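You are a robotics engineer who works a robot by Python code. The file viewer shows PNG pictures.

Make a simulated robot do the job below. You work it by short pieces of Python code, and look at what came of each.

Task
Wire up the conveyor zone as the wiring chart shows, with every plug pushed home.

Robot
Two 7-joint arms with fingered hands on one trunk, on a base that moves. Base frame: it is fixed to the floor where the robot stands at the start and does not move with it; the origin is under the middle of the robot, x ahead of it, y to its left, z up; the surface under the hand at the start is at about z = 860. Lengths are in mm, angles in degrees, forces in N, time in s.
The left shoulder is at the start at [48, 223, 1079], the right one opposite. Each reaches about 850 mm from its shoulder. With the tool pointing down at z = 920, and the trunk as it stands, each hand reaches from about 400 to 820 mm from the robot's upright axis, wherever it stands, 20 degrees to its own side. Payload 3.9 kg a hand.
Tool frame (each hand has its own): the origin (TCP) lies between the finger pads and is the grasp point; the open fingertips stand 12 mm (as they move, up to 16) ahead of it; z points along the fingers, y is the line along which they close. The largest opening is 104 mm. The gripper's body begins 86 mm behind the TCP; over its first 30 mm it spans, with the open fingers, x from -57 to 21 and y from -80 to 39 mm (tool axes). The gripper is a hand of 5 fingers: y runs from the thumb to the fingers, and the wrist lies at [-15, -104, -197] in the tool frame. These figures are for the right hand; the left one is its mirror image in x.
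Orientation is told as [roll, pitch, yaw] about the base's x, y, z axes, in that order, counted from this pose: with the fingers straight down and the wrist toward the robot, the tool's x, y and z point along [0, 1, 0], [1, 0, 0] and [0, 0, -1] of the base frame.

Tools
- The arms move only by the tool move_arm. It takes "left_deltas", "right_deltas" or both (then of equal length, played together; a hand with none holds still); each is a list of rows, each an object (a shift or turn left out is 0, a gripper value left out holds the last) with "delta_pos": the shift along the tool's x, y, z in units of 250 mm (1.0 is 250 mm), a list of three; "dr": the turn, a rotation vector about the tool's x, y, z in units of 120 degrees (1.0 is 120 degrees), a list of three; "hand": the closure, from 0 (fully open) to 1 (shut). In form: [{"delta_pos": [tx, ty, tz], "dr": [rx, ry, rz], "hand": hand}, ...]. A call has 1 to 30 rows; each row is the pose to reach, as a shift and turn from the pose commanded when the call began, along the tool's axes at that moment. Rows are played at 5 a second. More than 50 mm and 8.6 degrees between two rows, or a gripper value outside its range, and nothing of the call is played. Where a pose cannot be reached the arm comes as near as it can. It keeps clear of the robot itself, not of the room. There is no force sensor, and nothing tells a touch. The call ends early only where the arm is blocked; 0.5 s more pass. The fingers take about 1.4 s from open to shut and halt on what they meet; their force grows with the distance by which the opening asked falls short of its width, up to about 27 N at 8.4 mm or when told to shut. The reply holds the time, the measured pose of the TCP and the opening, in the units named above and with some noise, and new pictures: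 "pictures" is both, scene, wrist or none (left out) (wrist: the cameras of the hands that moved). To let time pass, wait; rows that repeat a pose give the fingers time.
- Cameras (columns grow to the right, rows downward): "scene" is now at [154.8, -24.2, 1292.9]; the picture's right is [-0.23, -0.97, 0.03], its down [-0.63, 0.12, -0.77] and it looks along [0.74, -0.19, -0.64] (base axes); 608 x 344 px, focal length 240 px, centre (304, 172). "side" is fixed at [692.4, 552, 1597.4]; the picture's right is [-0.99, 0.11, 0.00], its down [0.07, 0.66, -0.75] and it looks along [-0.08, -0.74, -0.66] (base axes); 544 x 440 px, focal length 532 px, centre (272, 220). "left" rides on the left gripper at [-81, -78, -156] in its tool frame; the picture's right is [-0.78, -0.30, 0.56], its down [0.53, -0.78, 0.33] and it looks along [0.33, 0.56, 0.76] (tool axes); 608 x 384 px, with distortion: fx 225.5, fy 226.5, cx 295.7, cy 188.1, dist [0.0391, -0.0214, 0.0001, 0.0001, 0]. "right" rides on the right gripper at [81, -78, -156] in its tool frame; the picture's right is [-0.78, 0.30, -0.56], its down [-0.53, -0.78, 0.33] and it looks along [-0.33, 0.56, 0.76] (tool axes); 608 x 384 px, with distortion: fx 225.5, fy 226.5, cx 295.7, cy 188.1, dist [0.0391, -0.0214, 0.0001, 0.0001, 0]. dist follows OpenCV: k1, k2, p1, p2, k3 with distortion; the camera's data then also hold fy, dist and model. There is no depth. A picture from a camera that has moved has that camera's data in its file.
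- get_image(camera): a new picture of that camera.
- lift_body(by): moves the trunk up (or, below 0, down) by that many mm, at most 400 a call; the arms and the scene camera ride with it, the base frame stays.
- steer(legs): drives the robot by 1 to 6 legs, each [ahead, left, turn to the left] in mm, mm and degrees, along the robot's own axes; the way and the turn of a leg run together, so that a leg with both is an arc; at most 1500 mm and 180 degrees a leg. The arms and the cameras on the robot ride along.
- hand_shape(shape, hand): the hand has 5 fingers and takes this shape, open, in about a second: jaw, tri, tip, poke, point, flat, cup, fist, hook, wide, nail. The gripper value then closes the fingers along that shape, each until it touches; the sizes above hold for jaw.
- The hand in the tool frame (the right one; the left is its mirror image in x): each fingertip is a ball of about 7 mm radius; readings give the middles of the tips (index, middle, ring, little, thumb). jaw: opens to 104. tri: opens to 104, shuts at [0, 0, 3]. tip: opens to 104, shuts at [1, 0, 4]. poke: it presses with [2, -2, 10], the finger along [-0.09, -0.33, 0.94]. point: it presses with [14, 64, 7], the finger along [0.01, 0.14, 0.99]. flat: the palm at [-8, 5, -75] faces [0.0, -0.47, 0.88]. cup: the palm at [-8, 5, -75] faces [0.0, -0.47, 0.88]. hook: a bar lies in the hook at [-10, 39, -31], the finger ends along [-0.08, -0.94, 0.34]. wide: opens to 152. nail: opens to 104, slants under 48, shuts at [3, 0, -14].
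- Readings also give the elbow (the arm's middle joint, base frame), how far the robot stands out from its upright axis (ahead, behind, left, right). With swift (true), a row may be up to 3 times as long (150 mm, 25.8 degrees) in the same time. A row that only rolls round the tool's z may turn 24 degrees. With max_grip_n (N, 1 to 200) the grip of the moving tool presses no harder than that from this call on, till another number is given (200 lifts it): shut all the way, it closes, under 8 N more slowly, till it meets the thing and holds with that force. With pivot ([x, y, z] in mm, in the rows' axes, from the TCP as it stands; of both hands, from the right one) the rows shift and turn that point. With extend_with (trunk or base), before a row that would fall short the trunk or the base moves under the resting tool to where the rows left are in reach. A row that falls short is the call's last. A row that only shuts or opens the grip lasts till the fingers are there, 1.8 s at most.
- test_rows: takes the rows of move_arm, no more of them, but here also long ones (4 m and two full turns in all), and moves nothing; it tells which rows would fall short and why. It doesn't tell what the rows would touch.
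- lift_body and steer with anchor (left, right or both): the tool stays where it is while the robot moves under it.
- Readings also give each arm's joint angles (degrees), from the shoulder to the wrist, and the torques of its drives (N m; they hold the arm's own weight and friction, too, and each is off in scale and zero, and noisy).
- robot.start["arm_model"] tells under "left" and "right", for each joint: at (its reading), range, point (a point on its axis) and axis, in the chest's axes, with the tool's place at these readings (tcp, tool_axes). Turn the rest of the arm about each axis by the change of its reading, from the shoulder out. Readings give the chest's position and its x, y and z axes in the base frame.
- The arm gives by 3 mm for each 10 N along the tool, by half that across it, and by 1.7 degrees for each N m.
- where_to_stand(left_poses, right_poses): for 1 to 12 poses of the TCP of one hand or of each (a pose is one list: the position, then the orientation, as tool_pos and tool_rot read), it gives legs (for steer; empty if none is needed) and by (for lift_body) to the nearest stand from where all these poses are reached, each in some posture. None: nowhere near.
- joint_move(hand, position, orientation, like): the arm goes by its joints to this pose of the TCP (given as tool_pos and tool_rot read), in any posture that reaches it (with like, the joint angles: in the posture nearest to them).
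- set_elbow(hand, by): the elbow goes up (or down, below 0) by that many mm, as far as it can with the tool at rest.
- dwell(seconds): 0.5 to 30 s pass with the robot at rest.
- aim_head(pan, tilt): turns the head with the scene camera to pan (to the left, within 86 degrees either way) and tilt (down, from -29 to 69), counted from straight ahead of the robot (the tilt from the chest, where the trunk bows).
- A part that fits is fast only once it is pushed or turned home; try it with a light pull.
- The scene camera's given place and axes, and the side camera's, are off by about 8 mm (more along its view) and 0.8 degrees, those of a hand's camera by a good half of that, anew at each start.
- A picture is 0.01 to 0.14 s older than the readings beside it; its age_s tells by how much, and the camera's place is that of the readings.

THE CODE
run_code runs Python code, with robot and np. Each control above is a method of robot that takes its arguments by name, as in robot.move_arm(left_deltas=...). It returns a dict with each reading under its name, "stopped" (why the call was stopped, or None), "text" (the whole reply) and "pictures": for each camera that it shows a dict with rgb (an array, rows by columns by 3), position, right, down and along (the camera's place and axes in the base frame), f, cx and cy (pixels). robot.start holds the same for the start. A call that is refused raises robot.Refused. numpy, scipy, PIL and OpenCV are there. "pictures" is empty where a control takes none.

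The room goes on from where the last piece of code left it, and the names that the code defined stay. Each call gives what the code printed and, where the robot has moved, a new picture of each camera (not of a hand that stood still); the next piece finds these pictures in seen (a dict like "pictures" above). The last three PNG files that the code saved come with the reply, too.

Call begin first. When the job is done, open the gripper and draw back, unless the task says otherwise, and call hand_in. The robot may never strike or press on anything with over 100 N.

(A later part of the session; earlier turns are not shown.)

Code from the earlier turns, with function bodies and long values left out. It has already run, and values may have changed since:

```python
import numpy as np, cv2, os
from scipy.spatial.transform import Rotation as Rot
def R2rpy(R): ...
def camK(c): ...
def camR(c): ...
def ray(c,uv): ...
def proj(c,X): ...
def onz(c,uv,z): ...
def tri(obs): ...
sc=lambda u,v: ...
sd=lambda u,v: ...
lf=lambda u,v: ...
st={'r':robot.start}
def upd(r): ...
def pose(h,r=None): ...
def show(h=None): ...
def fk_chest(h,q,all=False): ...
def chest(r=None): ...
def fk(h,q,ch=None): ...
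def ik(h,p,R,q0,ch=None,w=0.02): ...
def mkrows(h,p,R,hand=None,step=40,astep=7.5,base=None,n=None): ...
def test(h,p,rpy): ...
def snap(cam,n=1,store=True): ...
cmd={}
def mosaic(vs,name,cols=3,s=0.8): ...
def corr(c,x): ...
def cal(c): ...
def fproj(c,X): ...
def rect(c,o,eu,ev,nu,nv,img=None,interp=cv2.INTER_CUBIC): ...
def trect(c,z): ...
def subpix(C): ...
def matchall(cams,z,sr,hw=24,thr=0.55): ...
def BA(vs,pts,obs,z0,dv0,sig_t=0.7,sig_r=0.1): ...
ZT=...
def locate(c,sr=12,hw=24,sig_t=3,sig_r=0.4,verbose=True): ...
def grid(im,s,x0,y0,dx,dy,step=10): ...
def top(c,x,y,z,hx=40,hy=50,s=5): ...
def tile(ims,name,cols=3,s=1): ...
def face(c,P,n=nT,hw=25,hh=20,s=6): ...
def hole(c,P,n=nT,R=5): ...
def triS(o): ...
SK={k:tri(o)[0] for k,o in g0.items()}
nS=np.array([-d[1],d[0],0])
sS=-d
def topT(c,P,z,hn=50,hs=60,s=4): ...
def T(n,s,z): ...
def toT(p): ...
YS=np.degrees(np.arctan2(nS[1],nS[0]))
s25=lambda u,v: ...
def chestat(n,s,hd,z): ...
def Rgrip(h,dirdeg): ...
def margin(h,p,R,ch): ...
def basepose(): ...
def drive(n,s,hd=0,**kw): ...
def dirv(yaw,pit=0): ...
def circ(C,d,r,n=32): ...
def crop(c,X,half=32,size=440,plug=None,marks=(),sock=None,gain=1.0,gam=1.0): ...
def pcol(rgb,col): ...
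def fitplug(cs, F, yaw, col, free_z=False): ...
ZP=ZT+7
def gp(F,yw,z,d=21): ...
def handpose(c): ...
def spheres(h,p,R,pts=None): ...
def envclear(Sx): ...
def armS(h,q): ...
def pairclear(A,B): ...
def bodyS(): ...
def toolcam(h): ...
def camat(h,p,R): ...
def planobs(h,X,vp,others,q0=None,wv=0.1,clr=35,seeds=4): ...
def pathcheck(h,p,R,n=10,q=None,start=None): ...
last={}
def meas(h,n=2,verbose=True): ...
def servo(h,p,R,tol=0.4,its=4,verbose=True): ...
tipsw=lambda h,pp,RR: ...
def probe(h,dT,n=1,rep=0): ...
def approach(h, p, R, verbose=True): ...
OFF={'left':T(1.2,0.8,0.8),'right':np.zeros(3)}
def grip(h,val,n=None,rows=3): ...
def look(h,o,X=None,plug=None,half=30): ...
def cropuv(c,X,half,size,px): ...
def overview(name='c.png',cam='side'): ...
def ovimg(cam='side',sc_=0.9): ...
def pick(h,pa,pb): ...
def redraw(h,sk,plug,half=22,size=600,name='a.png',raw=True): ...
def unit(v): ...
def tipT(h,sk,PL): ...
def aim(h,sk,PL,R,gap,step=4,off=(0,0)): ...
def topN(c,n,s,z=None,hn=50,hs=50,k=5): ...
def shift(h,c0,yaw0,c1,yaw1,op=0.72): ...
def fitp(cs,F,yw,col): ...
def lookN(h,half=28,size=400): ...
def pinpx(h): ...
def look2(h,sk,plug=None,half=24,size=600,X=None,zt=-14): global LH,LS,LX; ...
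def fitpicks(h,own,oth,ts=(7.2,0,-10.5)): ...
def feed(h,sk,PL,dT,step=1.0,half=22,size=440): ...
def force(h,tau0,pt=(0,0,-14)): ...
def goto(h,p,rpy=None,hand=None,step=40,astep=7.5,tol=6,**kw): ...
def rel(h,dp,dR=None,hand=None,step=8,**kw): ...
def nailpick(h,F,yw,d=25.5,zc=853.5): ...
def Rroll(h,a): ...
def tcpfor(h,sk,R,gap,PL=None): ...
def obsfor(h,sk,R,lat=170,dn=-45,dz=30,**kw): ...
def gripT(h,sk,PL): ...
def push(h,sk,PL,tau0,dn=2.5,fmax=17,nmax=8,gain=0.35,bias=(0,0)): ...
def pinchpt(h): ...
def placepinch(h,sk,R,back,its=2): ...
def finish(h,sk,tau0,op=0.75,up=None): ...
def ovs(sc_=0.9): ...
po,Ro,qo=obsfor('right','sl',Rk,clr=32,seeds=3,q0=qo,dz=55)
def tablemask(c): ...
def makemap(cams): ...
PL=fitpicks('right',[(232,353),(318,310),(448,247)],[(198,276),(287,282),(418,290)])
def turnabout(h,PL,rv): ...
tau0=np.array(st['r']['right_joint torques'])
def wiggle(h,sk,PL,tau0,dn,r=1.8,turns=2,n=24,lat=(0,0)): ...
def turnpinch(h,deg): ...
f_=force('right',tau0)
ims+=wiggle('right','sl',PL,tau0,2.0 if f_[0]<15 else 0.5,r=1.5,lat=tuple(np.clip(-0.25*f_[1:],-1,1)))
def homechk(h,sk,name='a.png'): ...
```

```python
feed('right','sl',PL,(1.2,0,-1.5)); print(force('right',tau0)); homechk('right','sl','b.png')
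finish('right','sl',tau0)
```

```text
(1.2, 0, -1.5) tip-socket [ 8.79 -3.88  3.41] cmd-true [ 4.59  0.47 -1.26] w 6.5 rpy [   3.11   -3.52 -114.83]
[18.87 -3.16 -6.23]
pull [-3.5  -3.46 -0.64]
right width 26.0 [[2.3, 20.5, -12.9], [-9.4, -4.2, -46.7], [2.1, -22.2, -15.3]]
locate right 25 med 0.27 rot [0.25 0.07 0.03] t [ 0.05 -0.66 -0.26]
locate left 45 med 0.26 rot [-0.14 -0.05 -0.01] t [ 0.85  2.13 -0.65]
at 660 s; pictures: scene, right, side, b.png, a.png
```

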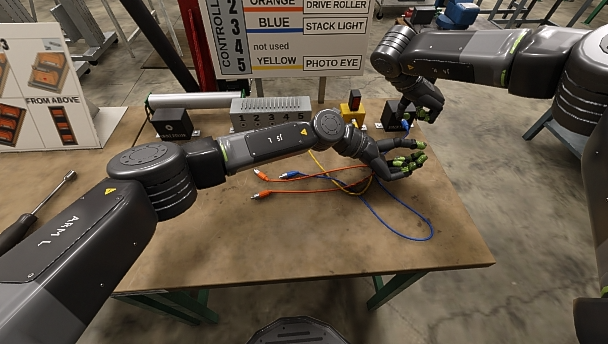

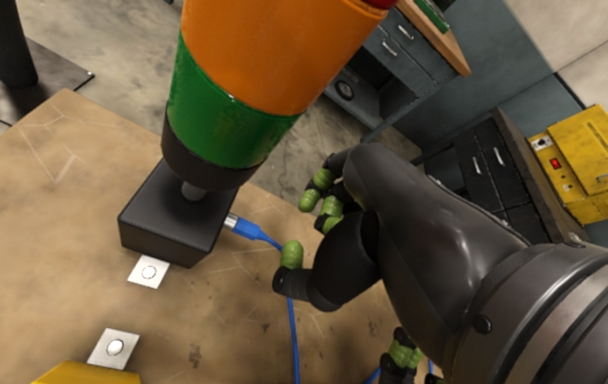

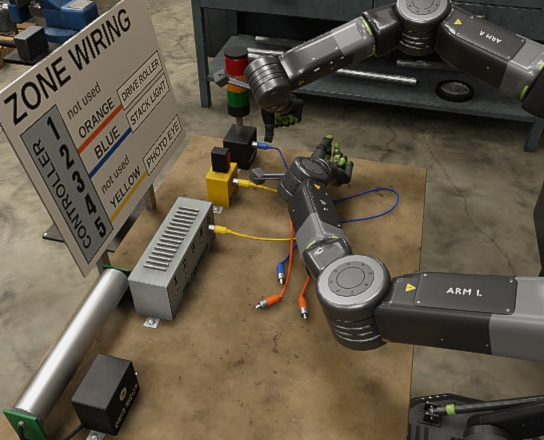

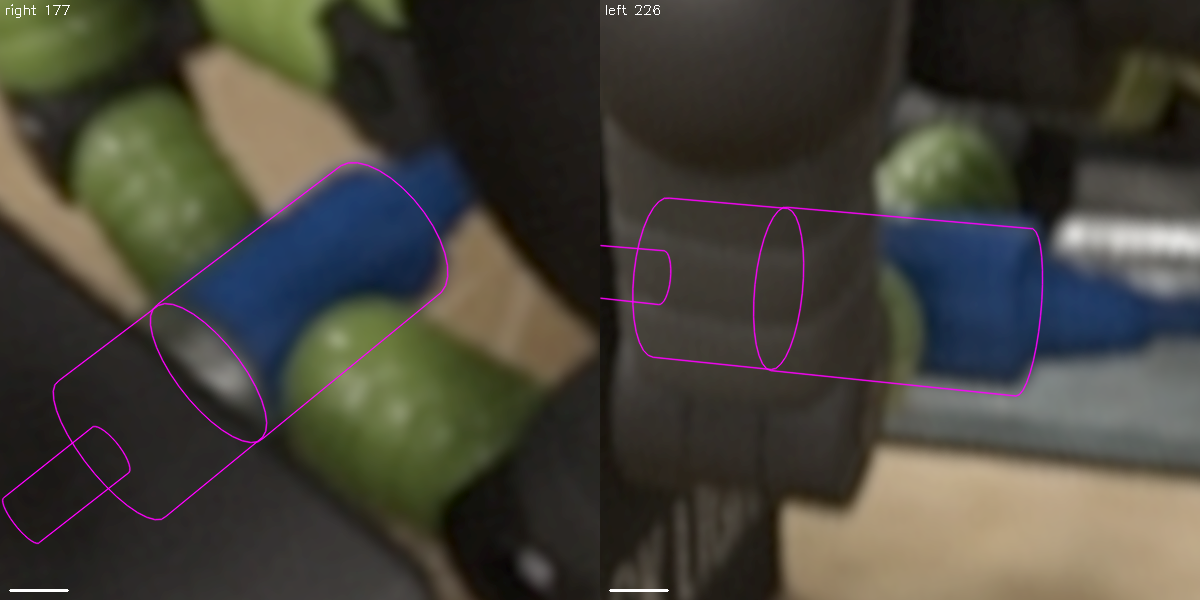

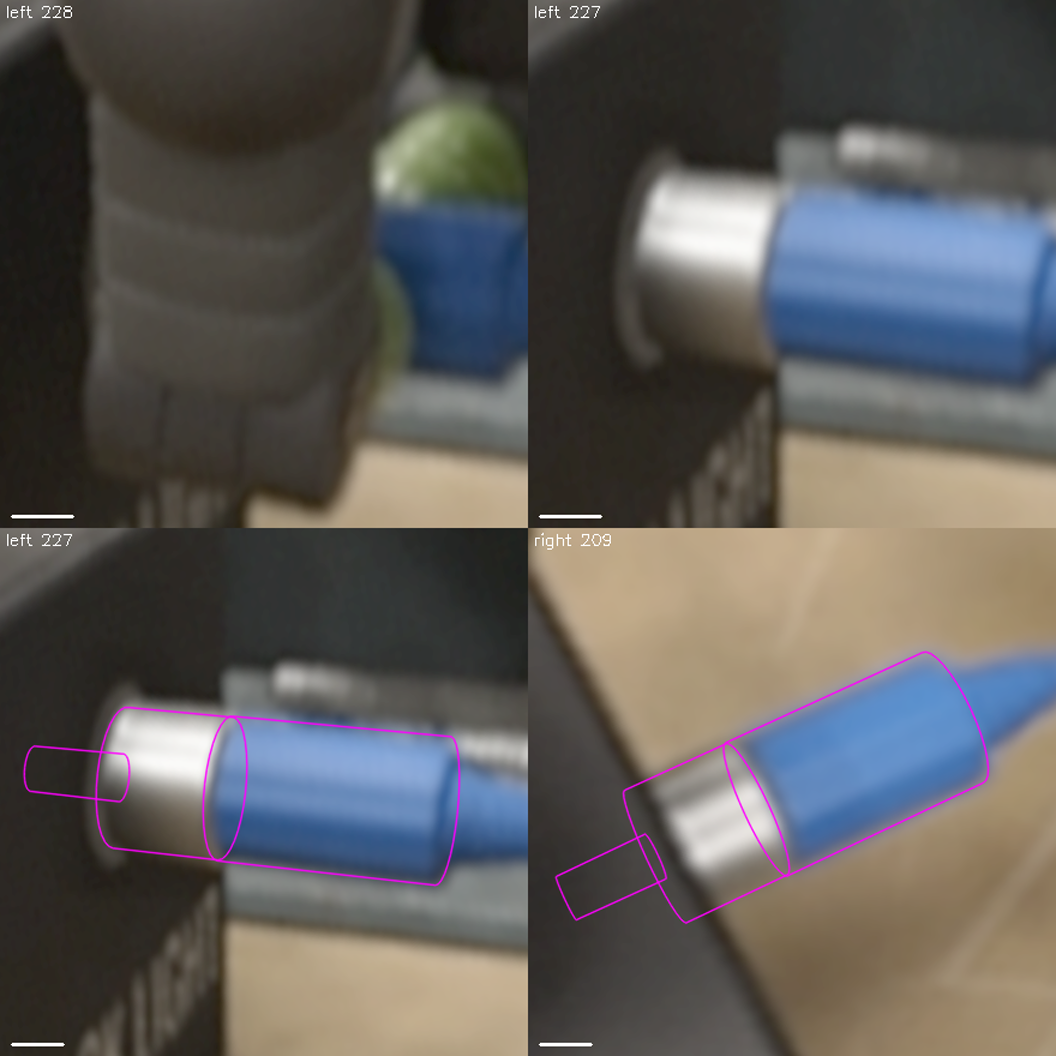

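```python
obsSL=(po,Ro,qo)
goto('left',po+T(-20,150,70),Ro); goto('left',T(520,420,1120),[0,0,YS+10])
goto('right',T(620,-200,1020),[0,0,YS-70]); goto('right',T(540,-160,1100),[0,0,YS-20]); show()
r=upd(robot.hand_shape(shape='tri',hand='right')); grip('right',0.76,200,2)
cc=locate(snap('scene',4)); cs=cal(snap('side',4)); print(st['r']['chest position'])
tile([grid(rect(c,T(780,300,ZT+4),-sS/1.5,-nS/1.5,850,600),1,300,780,-1/1.5,-1/1.5,50) for c in (cc,cs)],'a.png',2)
```

```text
left [634.1, 211.8, 1121.1] [0.2, 0.1, -10.4] w 12.3 q [123.8, 72.3, -90.8, 126.2, -98.5, 91.1, -117.8] elb [458.0, 519.8, 1224.2]
right [450.3, -339.7, 1099.3] [0.3, 0.0, -40.3] w 25.8 q [136.6, 63.5, -112.1, 125.4, -100.9, 86.3, -101.1] elb [113.1, -454.8, 1267.2]
right width 22.5 [[8.8, 20.0, 3.9], [-8.2, 19.3, 4.2], [-0.1, -20.0, 2.7]]
locate scene 506 med 0.07 rot [-0.02 -0.    0.01] t [ 0.53 -0.48 -0.22]
[141.0, 76.2, 1163.2]
at 674 s; pictures: scene, right, left, side, a.png
```

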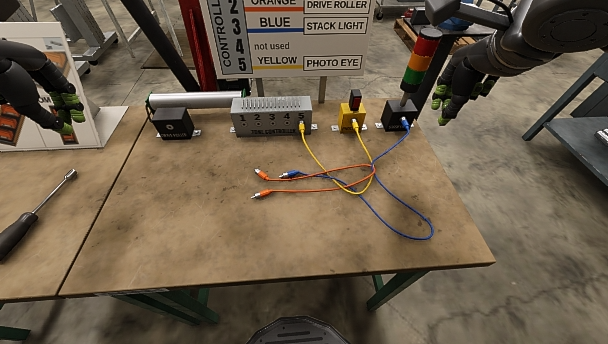

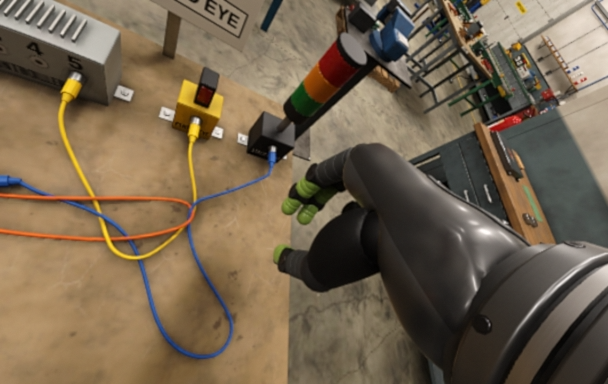

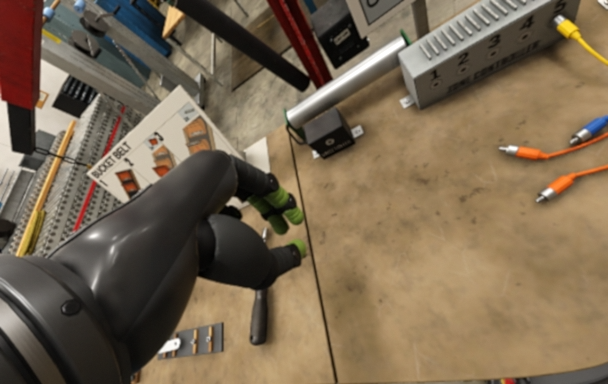

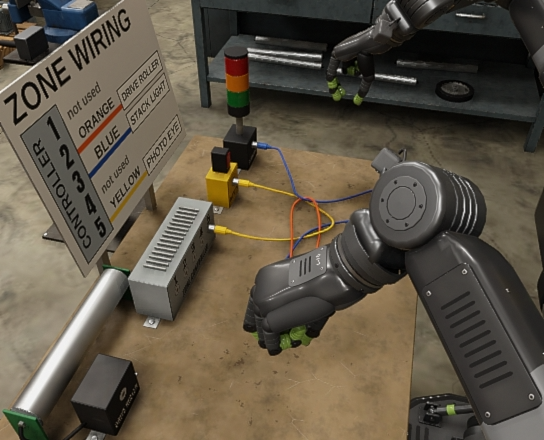

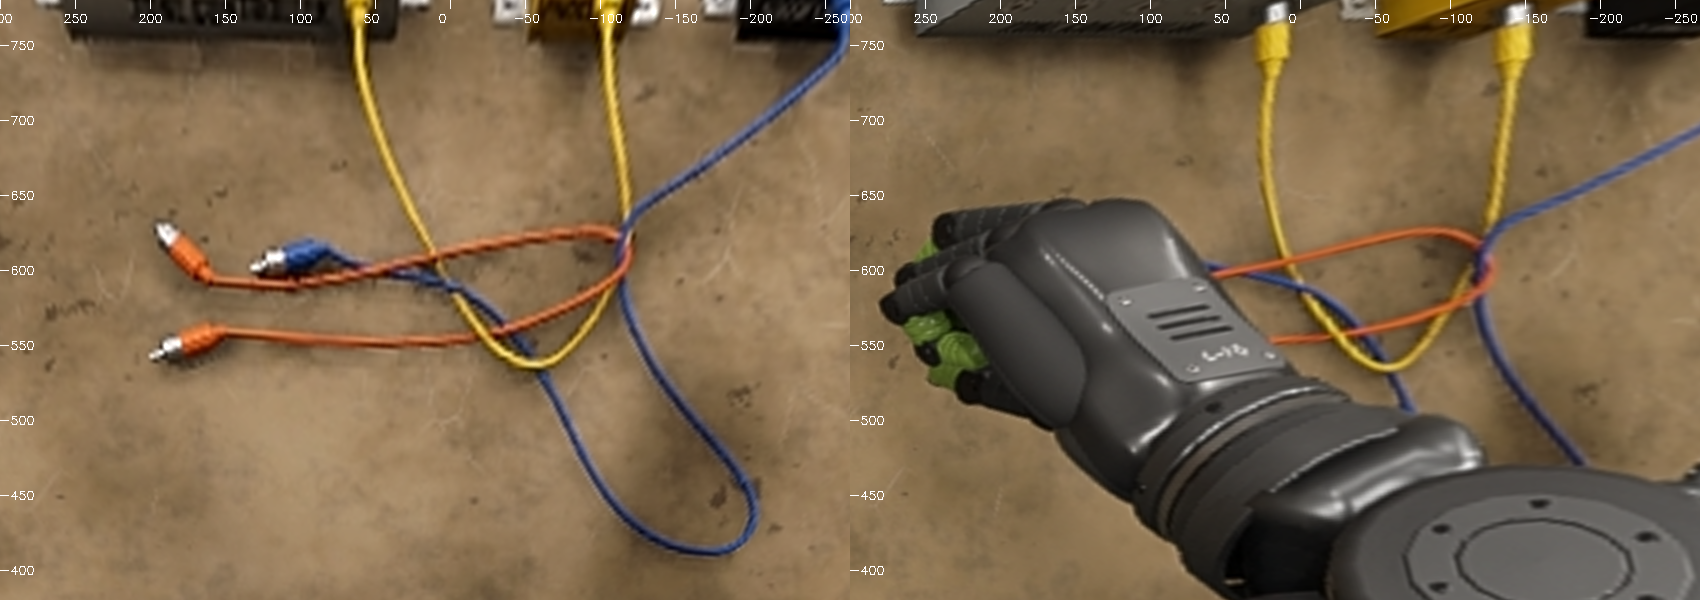

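```python
goto('left',T(480,380,1120)); goto('right',T(560,-160,1100))
drive(95,480); drive(112,480)
r=upd(robot.aim_head(pan=-25,tilt=48))
pathcheck('right',T(600,90,945),Rgrip('right',YS+108))
goto('right',T(590,90,1020),Rgrip('right',YS+108)); goto('right',T(590,85,945))
pp,RR=meas('right',3); cr=last['right']; cs=cal(snap('side',3)); cc=locate(snap('scene',3)); show()
tile([topN(c,600,125,hn=60,hs=75,k=3.6 if 0 else 4) for c in (cr,cs,cc)],'a.png',3,0.9)
```

```text
base [ 96.28 476.8    0.  ] -0.19202501401527172
base [109.6  480.58   0.  ] 0.00797498598473112
path ikerr 7.8 env [191. 176. 160. 145. 129. 114.  98.  83.  67.  51.] arm [316. 316. 316. 316. 316. 316. 316. 316. 316. 316.] q [ 130.   73. -139.  103.  -90.   39. -169.]
locate right 145 med 0.1 rot [ 0.06 -0.04  0.02] t [-0.79  0.18  0.22]
locate scene 463 med 0.07 rot [-0.01  0.05 -0.02] t [ 0.8  -1.23  0.06]
left [698.9, 531.9, 1119.2] [0.1, 0.1, -10.3] w 12.3 q [123.9, 69.8, -88.1, 135.1, -95.9, 94.8, -106.6] elb [584.6, 857.8, 1236.4]
right [583.5, -125.6, 945.6] [-0.2, 0.0, -3.0] w 22.4 q [120.1, 77.6, -126.4, 102.8, -91.5, 43.0, -171.9] elb [176.5, -128.8, 1196.1]
at 685 s; pictures: scene, right, left, side, a.png
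```

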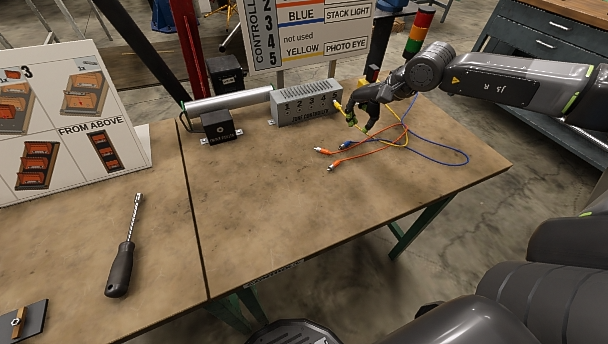

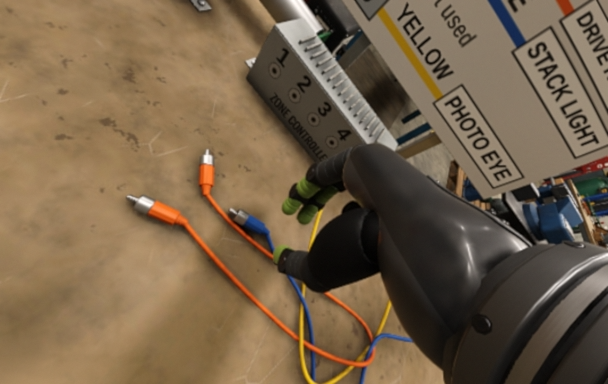

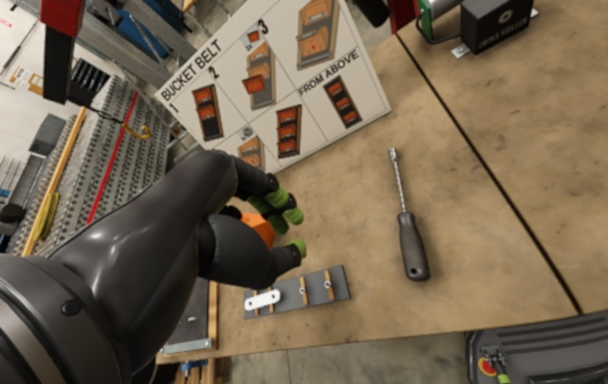

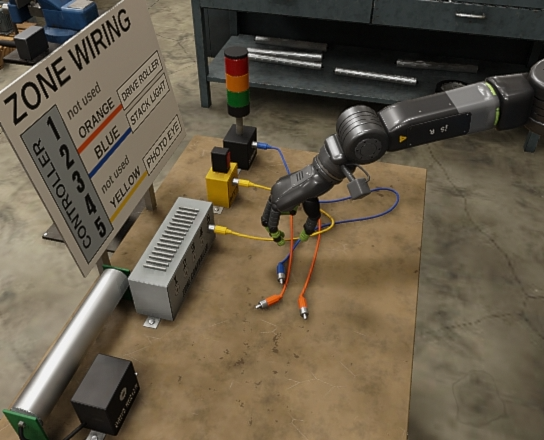

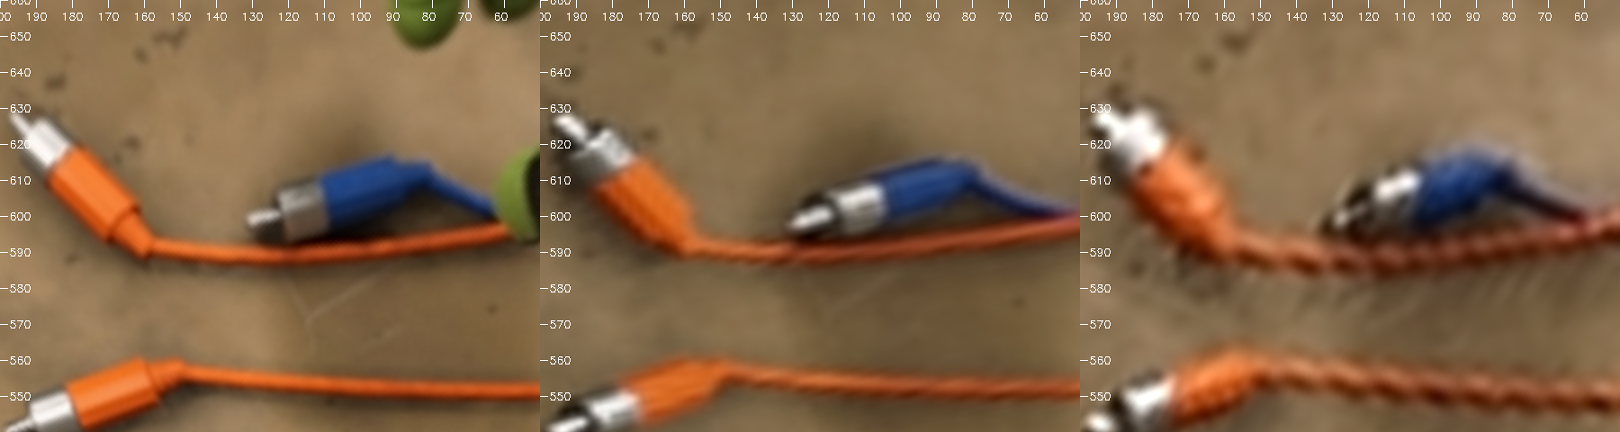

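```python
R_=Rgrip('right',YS+99); yv=R_[:,1]; cB=T(605.5,103,0)
p_=cB+yv*5.5
goto('right',p_+[0,0,915],R_,step=15); approach('right',p_+[0,0,892],R_); approach('right',p_+[0,0,879],R_)
goto('right',p_+yv*13+[0,0,879]-OFF['right'],R_,step=2); pp,RR=approach('right',p_+yv*13+[0,0,872.5],R_)
ims=[crop(last['right'],pp,half=45,size=440)]
grip('right',1,4,4); pp,RR=meas('right',2,False); ims.append(crop(last['right'],pp,half=45,size=440))
tile(ims,'a.png',2)
```

```text
at errT [-0.54  0.62  0.26] rot [ 0.33 -0.16 -0.22]
  at errT [ 0.04  0.56 -0.75] rot [ 0.21 -0.1  -0.18]
  at errT [-1.89  1.    1.42] rot [ 0.24 -0.19 -0.31]
right width 9.9 [[8.6, 12.3, 3.6], [-7.9, 9.2, 3.8], [-1.1, -15.7, 3.0]]
at 694 s; pictures: scene, right, side, a.png
```

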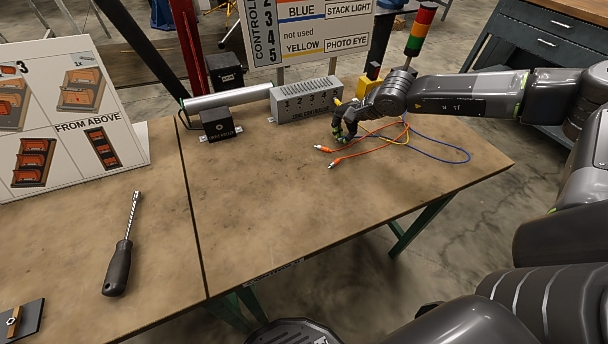

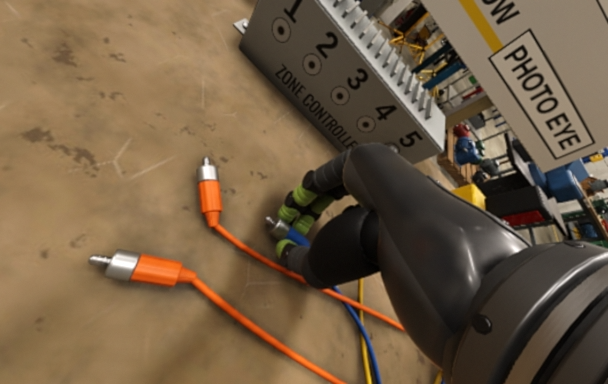

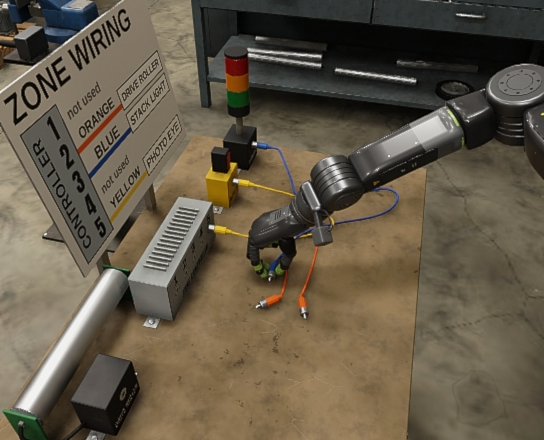

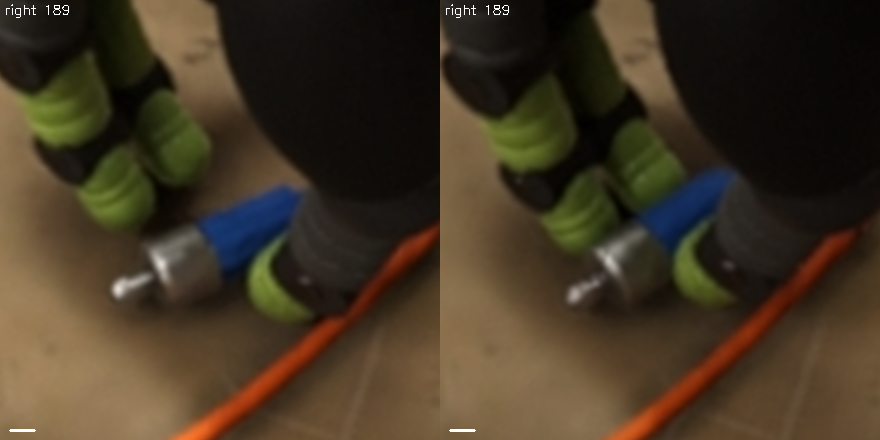

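```python
a=ovs(); b=ovimg('side')
rel('right',[0,0,4],step=2)
goto('right',T(680,130,877.5),Rgrip('right',YS+35),step=6,astep=4)
goto('right',T(680,130,873.5),step=3); upd(robot.dwell(seconds=0.5)); print('w',st['r']['right_width'])
c=ovs()
tile([a,b,c],'a.png',2)
```

```text
w 8.5
at 700 s; pictures: scene, right, side, a.png
```

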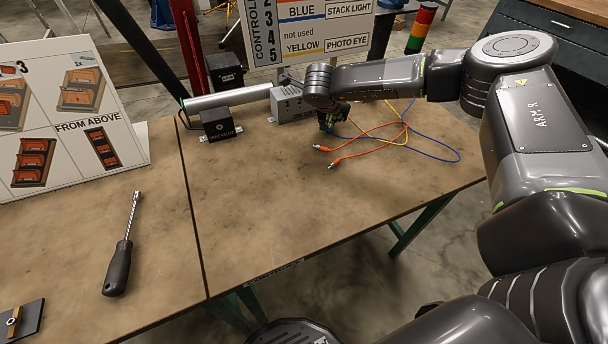

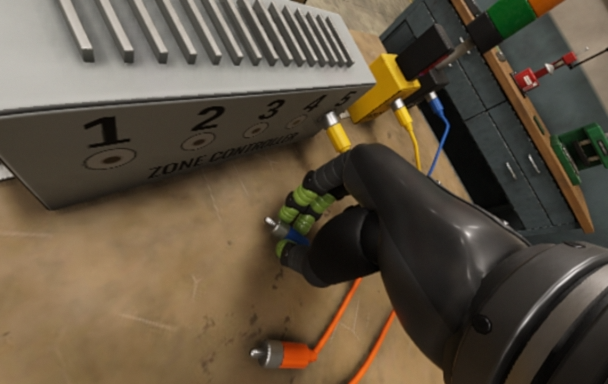

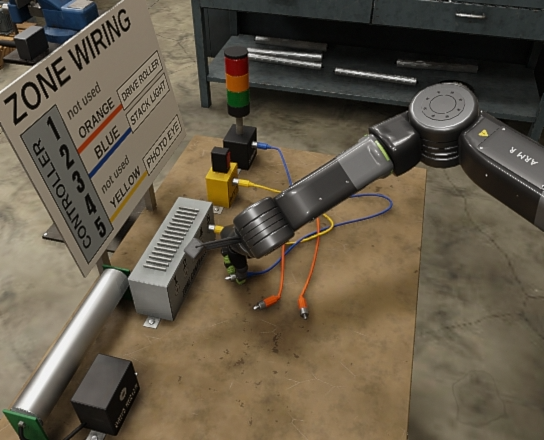

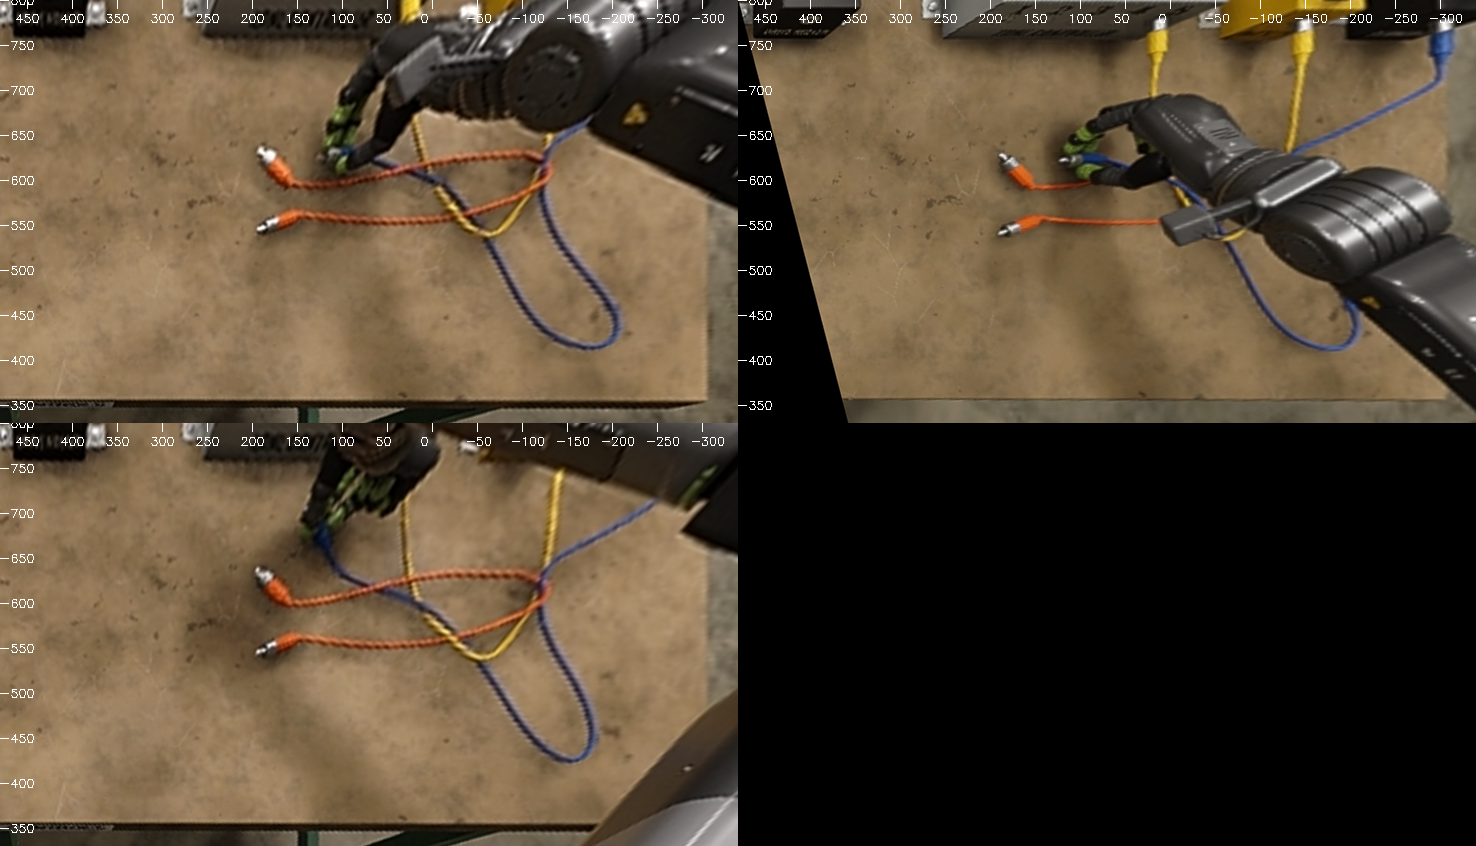

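```python
grip('right',0.72,rows=3); rel('right',[0,0,50],step=12)
upd(robot.hand_shape(shape='nail',hand='right')); grip('right',0.75,200,3)
pp,RR=meas('right',3); cs=cal(snap('side',3))
tile([topN(last['right'],670,135,hn=70,hs=70,k=4),topN(cs,670,135,hn=70,hs=70,k=4)],'a.png',2)
```

```text
right width 28.1 [[9.2, 22.5, 3.7], [-9.5, 22.5, 4.6], [0.4, -22.6, 3.0]]
right width 25.9 [[1.6, 20.2, -13.5], [-8.8, -4.0, -46.5], [2.8, -20.8, -14.7]]
locate right 30 med 0.21 rot [ 0.07 -0.03 -0.02] t [-0.77 -0.23  0.43]
at 708 s; pictures: scene, right, side, a.png
```

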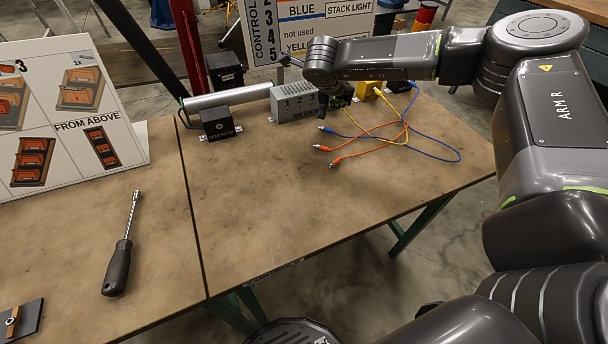

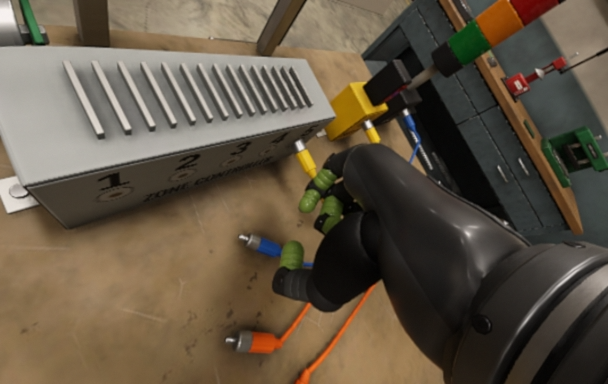

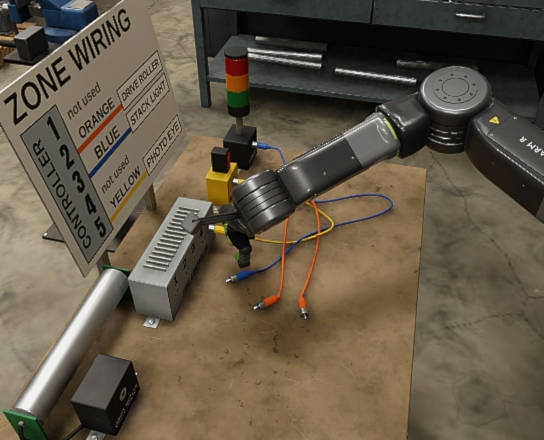

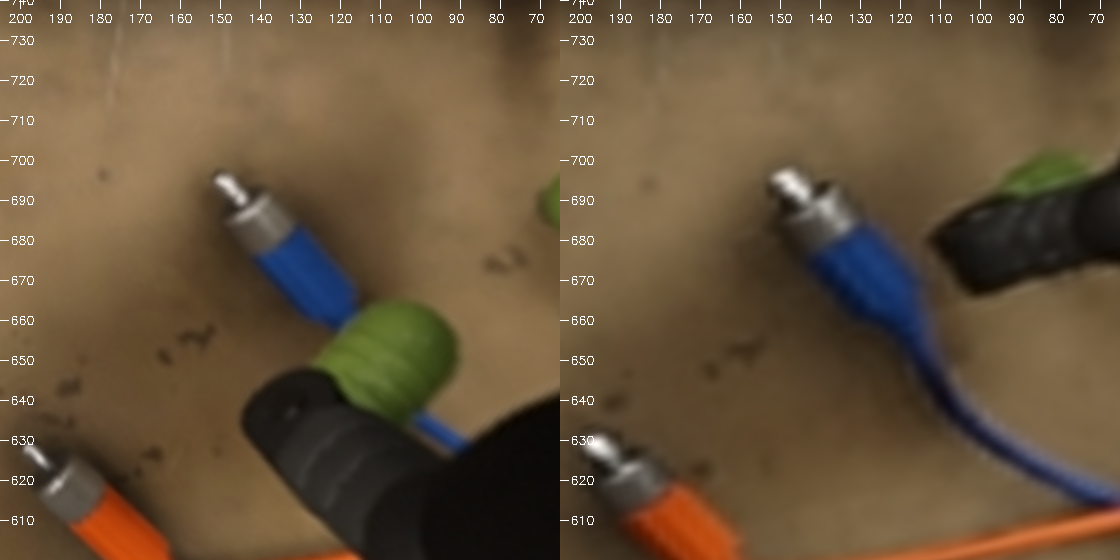

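```python
F,yw=fitp([last['right']],T(688,143,ZP),YS+38,'b'); print(toT(F),yw-YS)
im0=crop(last['right'],F-10*dirv(yw),half=28,size=423,plug=(F,dirv(yw)))
R_=Rgrip('right',yw); q,e=ik('right',gp(F,yw,853.5,25.5),R_,st['r']['right_joint angles']); print(q.round(0),e,envclear(armS('right',q)).round(0))
tile([im0],'a.png',1)
```

```text
[690.78 145.27 867.8 ] 40.19584789522763
[  98.   47. -118.   89. -125.   71.  -75.] 0.0014748307909792234 [-39. -28. -23.  -5.  14.  27.  62.  87. 114.  69.  94. 119. 143. 168. 192. 217. 242. 227. 226. 238. 260. 290.]
at 708 s; pictures: a.png
```

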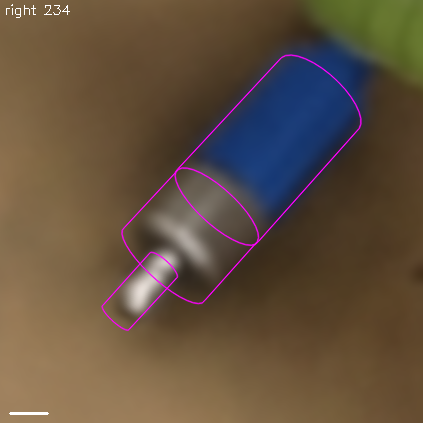

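```python
im=nailpick('right',F,yw); cs=cal(snap('side',3)); pp,RR=handpose(last['right'])
tile([im,crop(cs,pp+RR@np.array([10,0,-14]),half=60,size=423)],'a.png',2)
```

```text
at errT [-1.03  0.67  1.25] rot [-0.11  0.33 -0.53]
  at errT [ 0.18 -0.21  0.52] rot [-0.13  0.35 -0.44]
right width 8.3 [[3.4, 9.1, -13.2], [-8.7, -3.9, -54.1], [2.9, -14.0, -15.1]]
right width 5.1 [[12.0, 7.8, -13.1], [-9.1, -3.5, -58.0], [0.1, -13.2, -15.6]]
at 717 s; pictures: scene, right, side, a.png
```

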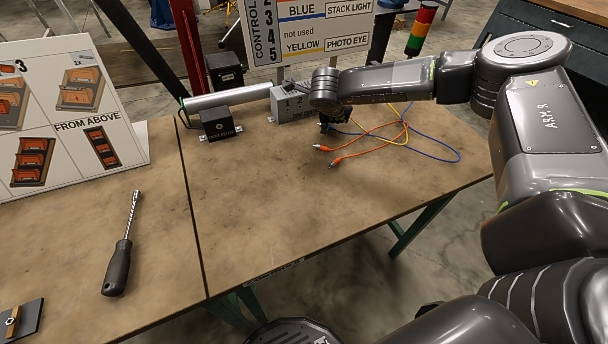

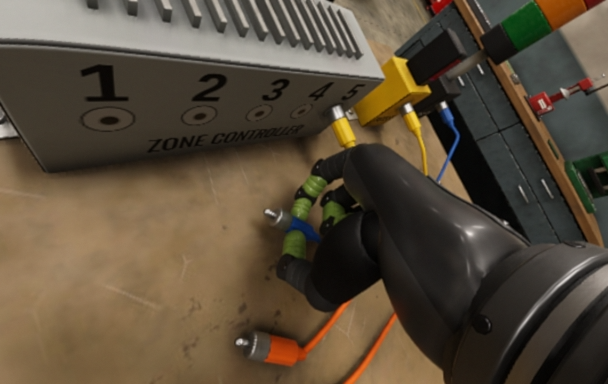

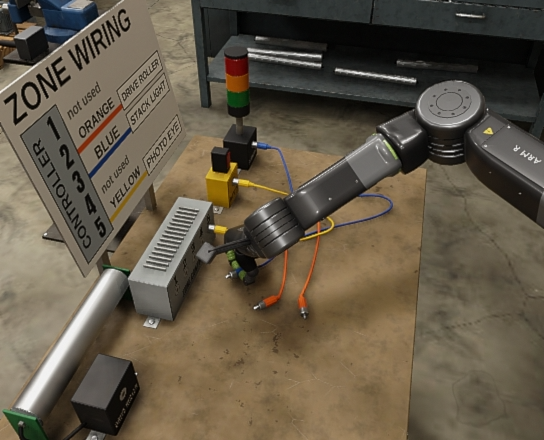

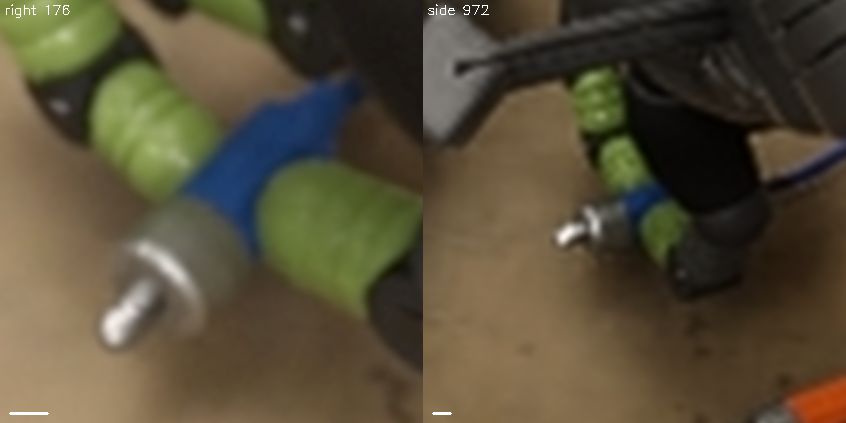

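```python
rel('right',[0,0,-12],step=4); grip('right',0.75,200,3); rel('right',[0,0,45],step=10)
pp,RR=meas('right',3); cs=cal(snap('side',3))
tile([topN(last['right'],670,135,hn=70,hs=70,k=4),topN(cs,670,135,hn=70,hs=70,k=4)],'a.png',2)
```

```text
right width 26.2 [[1.9, 21.2, -14.3], [-9.1, -4.7, -47.2], [1.5, -21.2, -15.0]]
locate right 26 med 0.17 rot [ 0.02 -0.03 -0.03] t [-1.02  0.42  0.71]
at 722 s; pictures: scene, right, side, a.png
```

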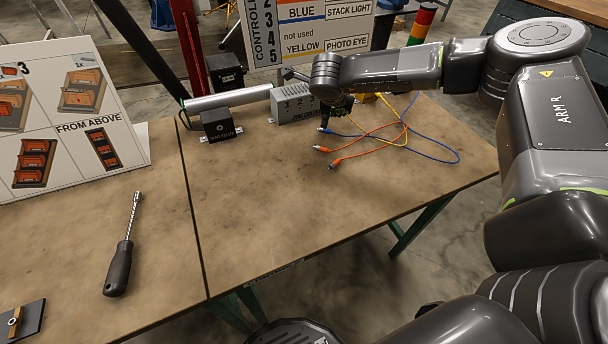

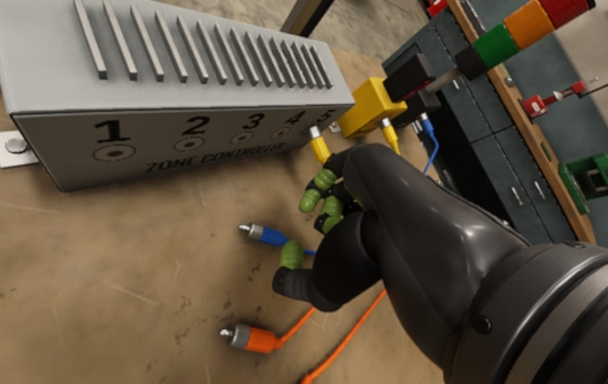

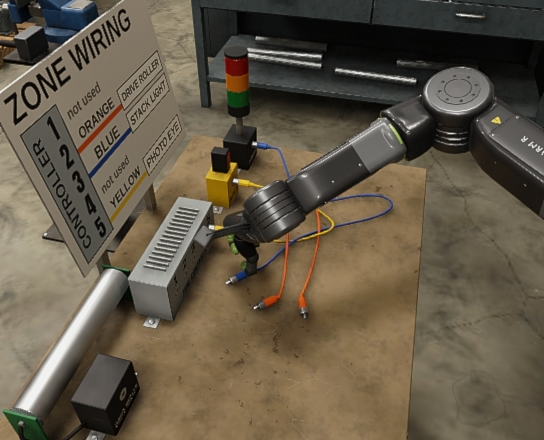

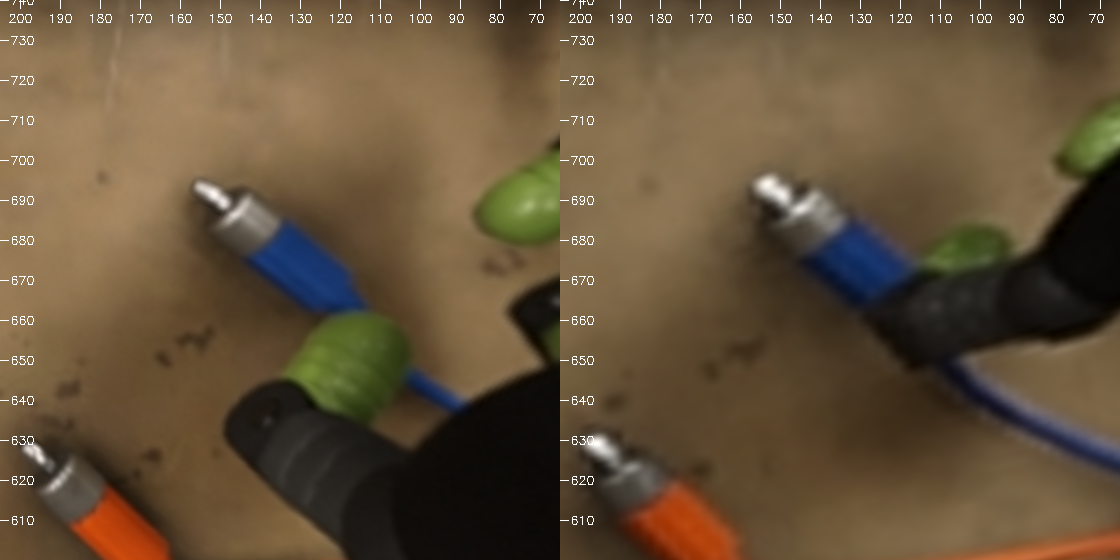

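```python
F,yw=fitp([last['right']],T(688,148,ZP),YS+49,'b'); print(toT(F),yw-YS)
im0=crop(last['right'],F-10*dirv(yw),half=28,size=423,plug=(F,dirv(yw)))
def nailpick2(h,F,yw,d=25.5,zc=853.5,dy=0):
    R_=Rgrip(h,yw+dy)
    goto(h,gp(F,yw,900,d)-OFF[h],R_,step=15)
    pp,RR=approach(h,gp(F,yw,872,d),R_); e=toT(pp-gp(F,yw,872,d))
    approach(h,gp(F,yw,zc,d)-T(e[0],e[1],0)*0.5,R_)
    grip(h,1,5,4); rel(h,[0,0,14],step=8); grip(h,1,8,2); pp,RR=meas(h,2,False)
    return crop(last[h],pp+RR@np.array([10*(1 if h=='right' else -1),0,-14]),half=28,size=423,gam=0.75)
im=nailpick2('right',F,yw,dy=2)
tile([im0,im],'a.png',2)
```

```text
[688.88 150.53 867.8 ] 52.37823965684255
  at errT [0.64 1.93 1.96] rot [-0.28 -0.08 -0.17]
  at errT [-1.48 -0.54  1.39] rot [-0.32 -0.06 -0.1 ]
right width 8.0 [[4.0, 10.5, -12.3], [-8.4, -3.8, -54.7], [2.8, -14.0, -15.1]]
right width 7.9 [[2.8, 10.7, -14.5], [-7.9, -2.7, -57.9], [1.7, -13.8, -14.5]]
at 730 s; pictures: scene, right, side, a.png
```

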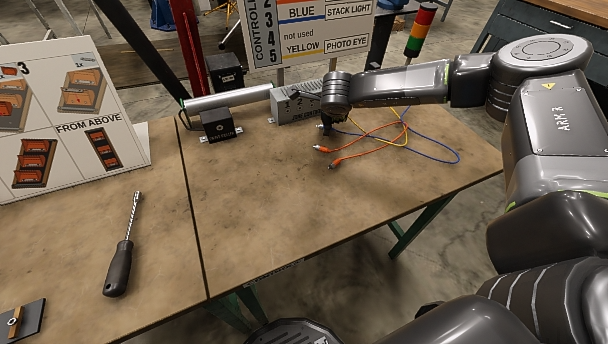

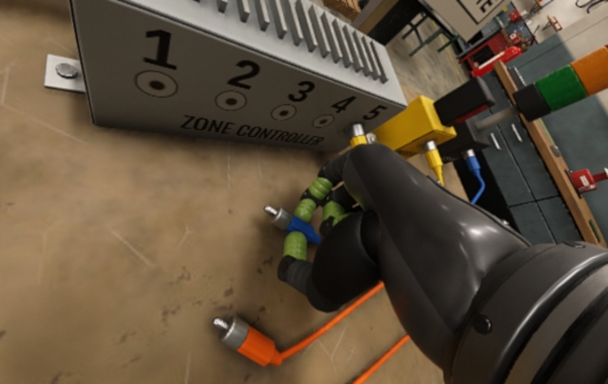

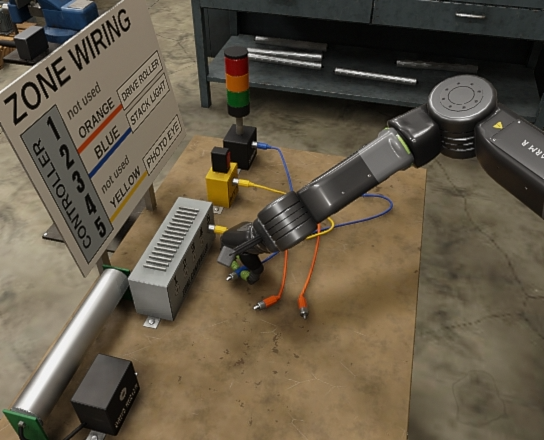

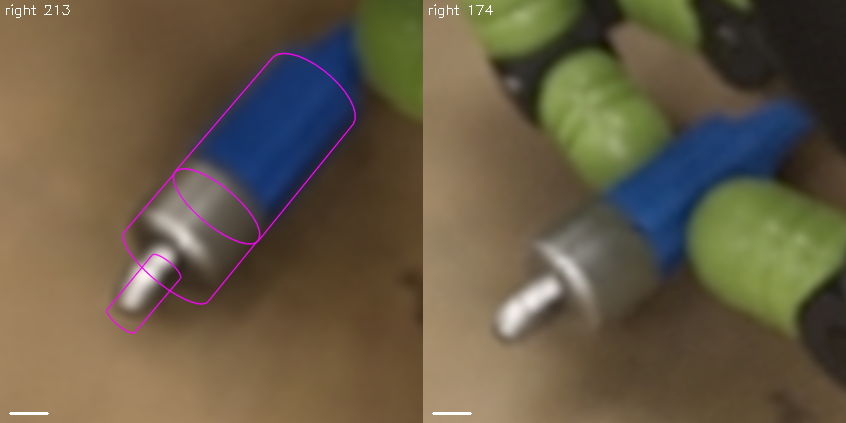

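```python
h,o,sk='right','left','s3'
Rk=Rroll(h,0); print(R2rpy(Rk), toT(tcpfor(h,sk,Rk,22)))
q=pathcheck(h,tcpfor(h,sk,Rk,22),Rk)
rel(h,[0,0,20],step=7)
goto(h,tcpfor(h,sk,Rk,22),Rk,step=8,astep=4); print(np.array(st['r']['right_fingertips'])[[0,4]].tolist())
po,Ro,qo=obsfor(h,sk,Rk,clr=32,seeds=4,q0=obsSL[2],dz=45)
pathcheck(o,po+[0,0,30]+60*sS,Ro); print(st['r']['left_joint angles'])
```

```text
[   0.      0.   -110.41] [697.73 145.42 896.56]
path ikerr 0.0 env [-21. -18. -15. -13. -10.  -7.  -5.  -2.   1.   4.] arm [316. 316. 316. 316. 316. 316. 316. 316. 316. 316.] q [  97.   30. -112.   64. -109.   95.  -55.]
[[3.4, 10.1, -13.2], [3.6, -13.1, -15.0]]
insert q [  97.   32. -111.   67. -109.   95.  -53.] 0.0 env [  4.  16.  20.  39.  41.  51.  69.  88. 109.  65.  79. 114.]
insert q [  94.   24. -111.   51. -109.   93.  -62.] 0.0 env [ 4.  3.  7. 16.  3. 19. 45. 68. 93. 25. 73. 98.]
insert q [ 102.   30. -110.   63. -107.   99.  -59.] 0.0 env [ 37.  36.  40.  65.  63.  81. 110. 131. 121.  50.  98. 126.]
obs q [ 66.  -3. -74.  58. -54.  49. -60.] tcpT [574. 204. 977.] rpy [ 144.   66. -154.] camT [689. 358. 975.] dist 229.0 px [504.  70.] env 31.0 arm 41.0 cost 16.2
path ikerr 0.0 env [187. 173. 158. 140. 102.  65.  49.  61.  68.  61.] arm [316. 316. 313. 277. 233. 189. 148. 110.  78.  55.] q [ 72.   9. -79.  71. -45.  46. -59.]
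[124.5, 69.6, -87.4, 134.8, -95.0, 95.4, -106.9]
at 735 s; pictures: scene, right, side
```

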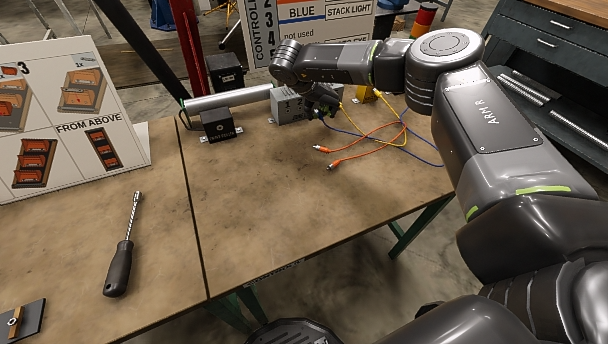

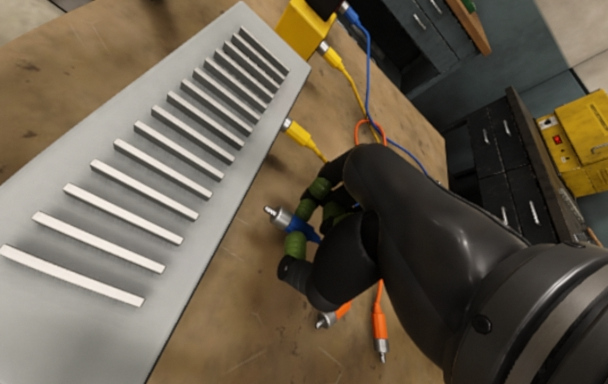

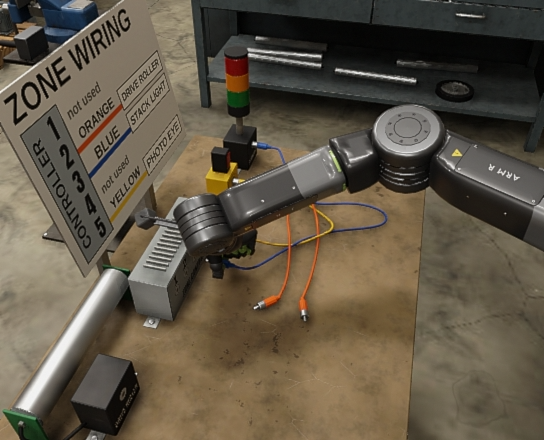

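```python
goto(o,po+[0,0,30]+60*sS,Ro,step=30,astep=7); print(st['r']['left_joint angles'], envclear(armS(o,st['r']['left_joint angles'])).min())
pathcheck(o,po,Ro)
goto(o,po,Ro,step=15)
tile(look2(h,sk),'a.png',2)
```

```text
[71.5, 9.3, -79.3, 72.5, -45.9, 45.3, -58.1] 64.66856166445928
path ikerr 0.0 env [59. 56. 53. 50. 47. 44. 41. 38. 35. 31.] arm [55. 55. 54. 55. 55. 55. 53. 51. 50. 49.] q [ 69.  -2. -79.  58. -46.  46. -64.]
locate right 67 med 0.24 rot [-0.04  0.05 -0.1 ] t [-1.85  0.69 -0.05]
locate left 55 med 0.31 rot [-0.05 -0.08  0.09] t [ 1.09  2.13 -1.5 ]
tcp-socket T [-60.    -1.06 -12.68] rpy [  -0.24    0.25 -110.6 ] cmd-true [ 2.5   1.06 -1.32]
at 743 s; pictures: scene, left, side, a.png
```

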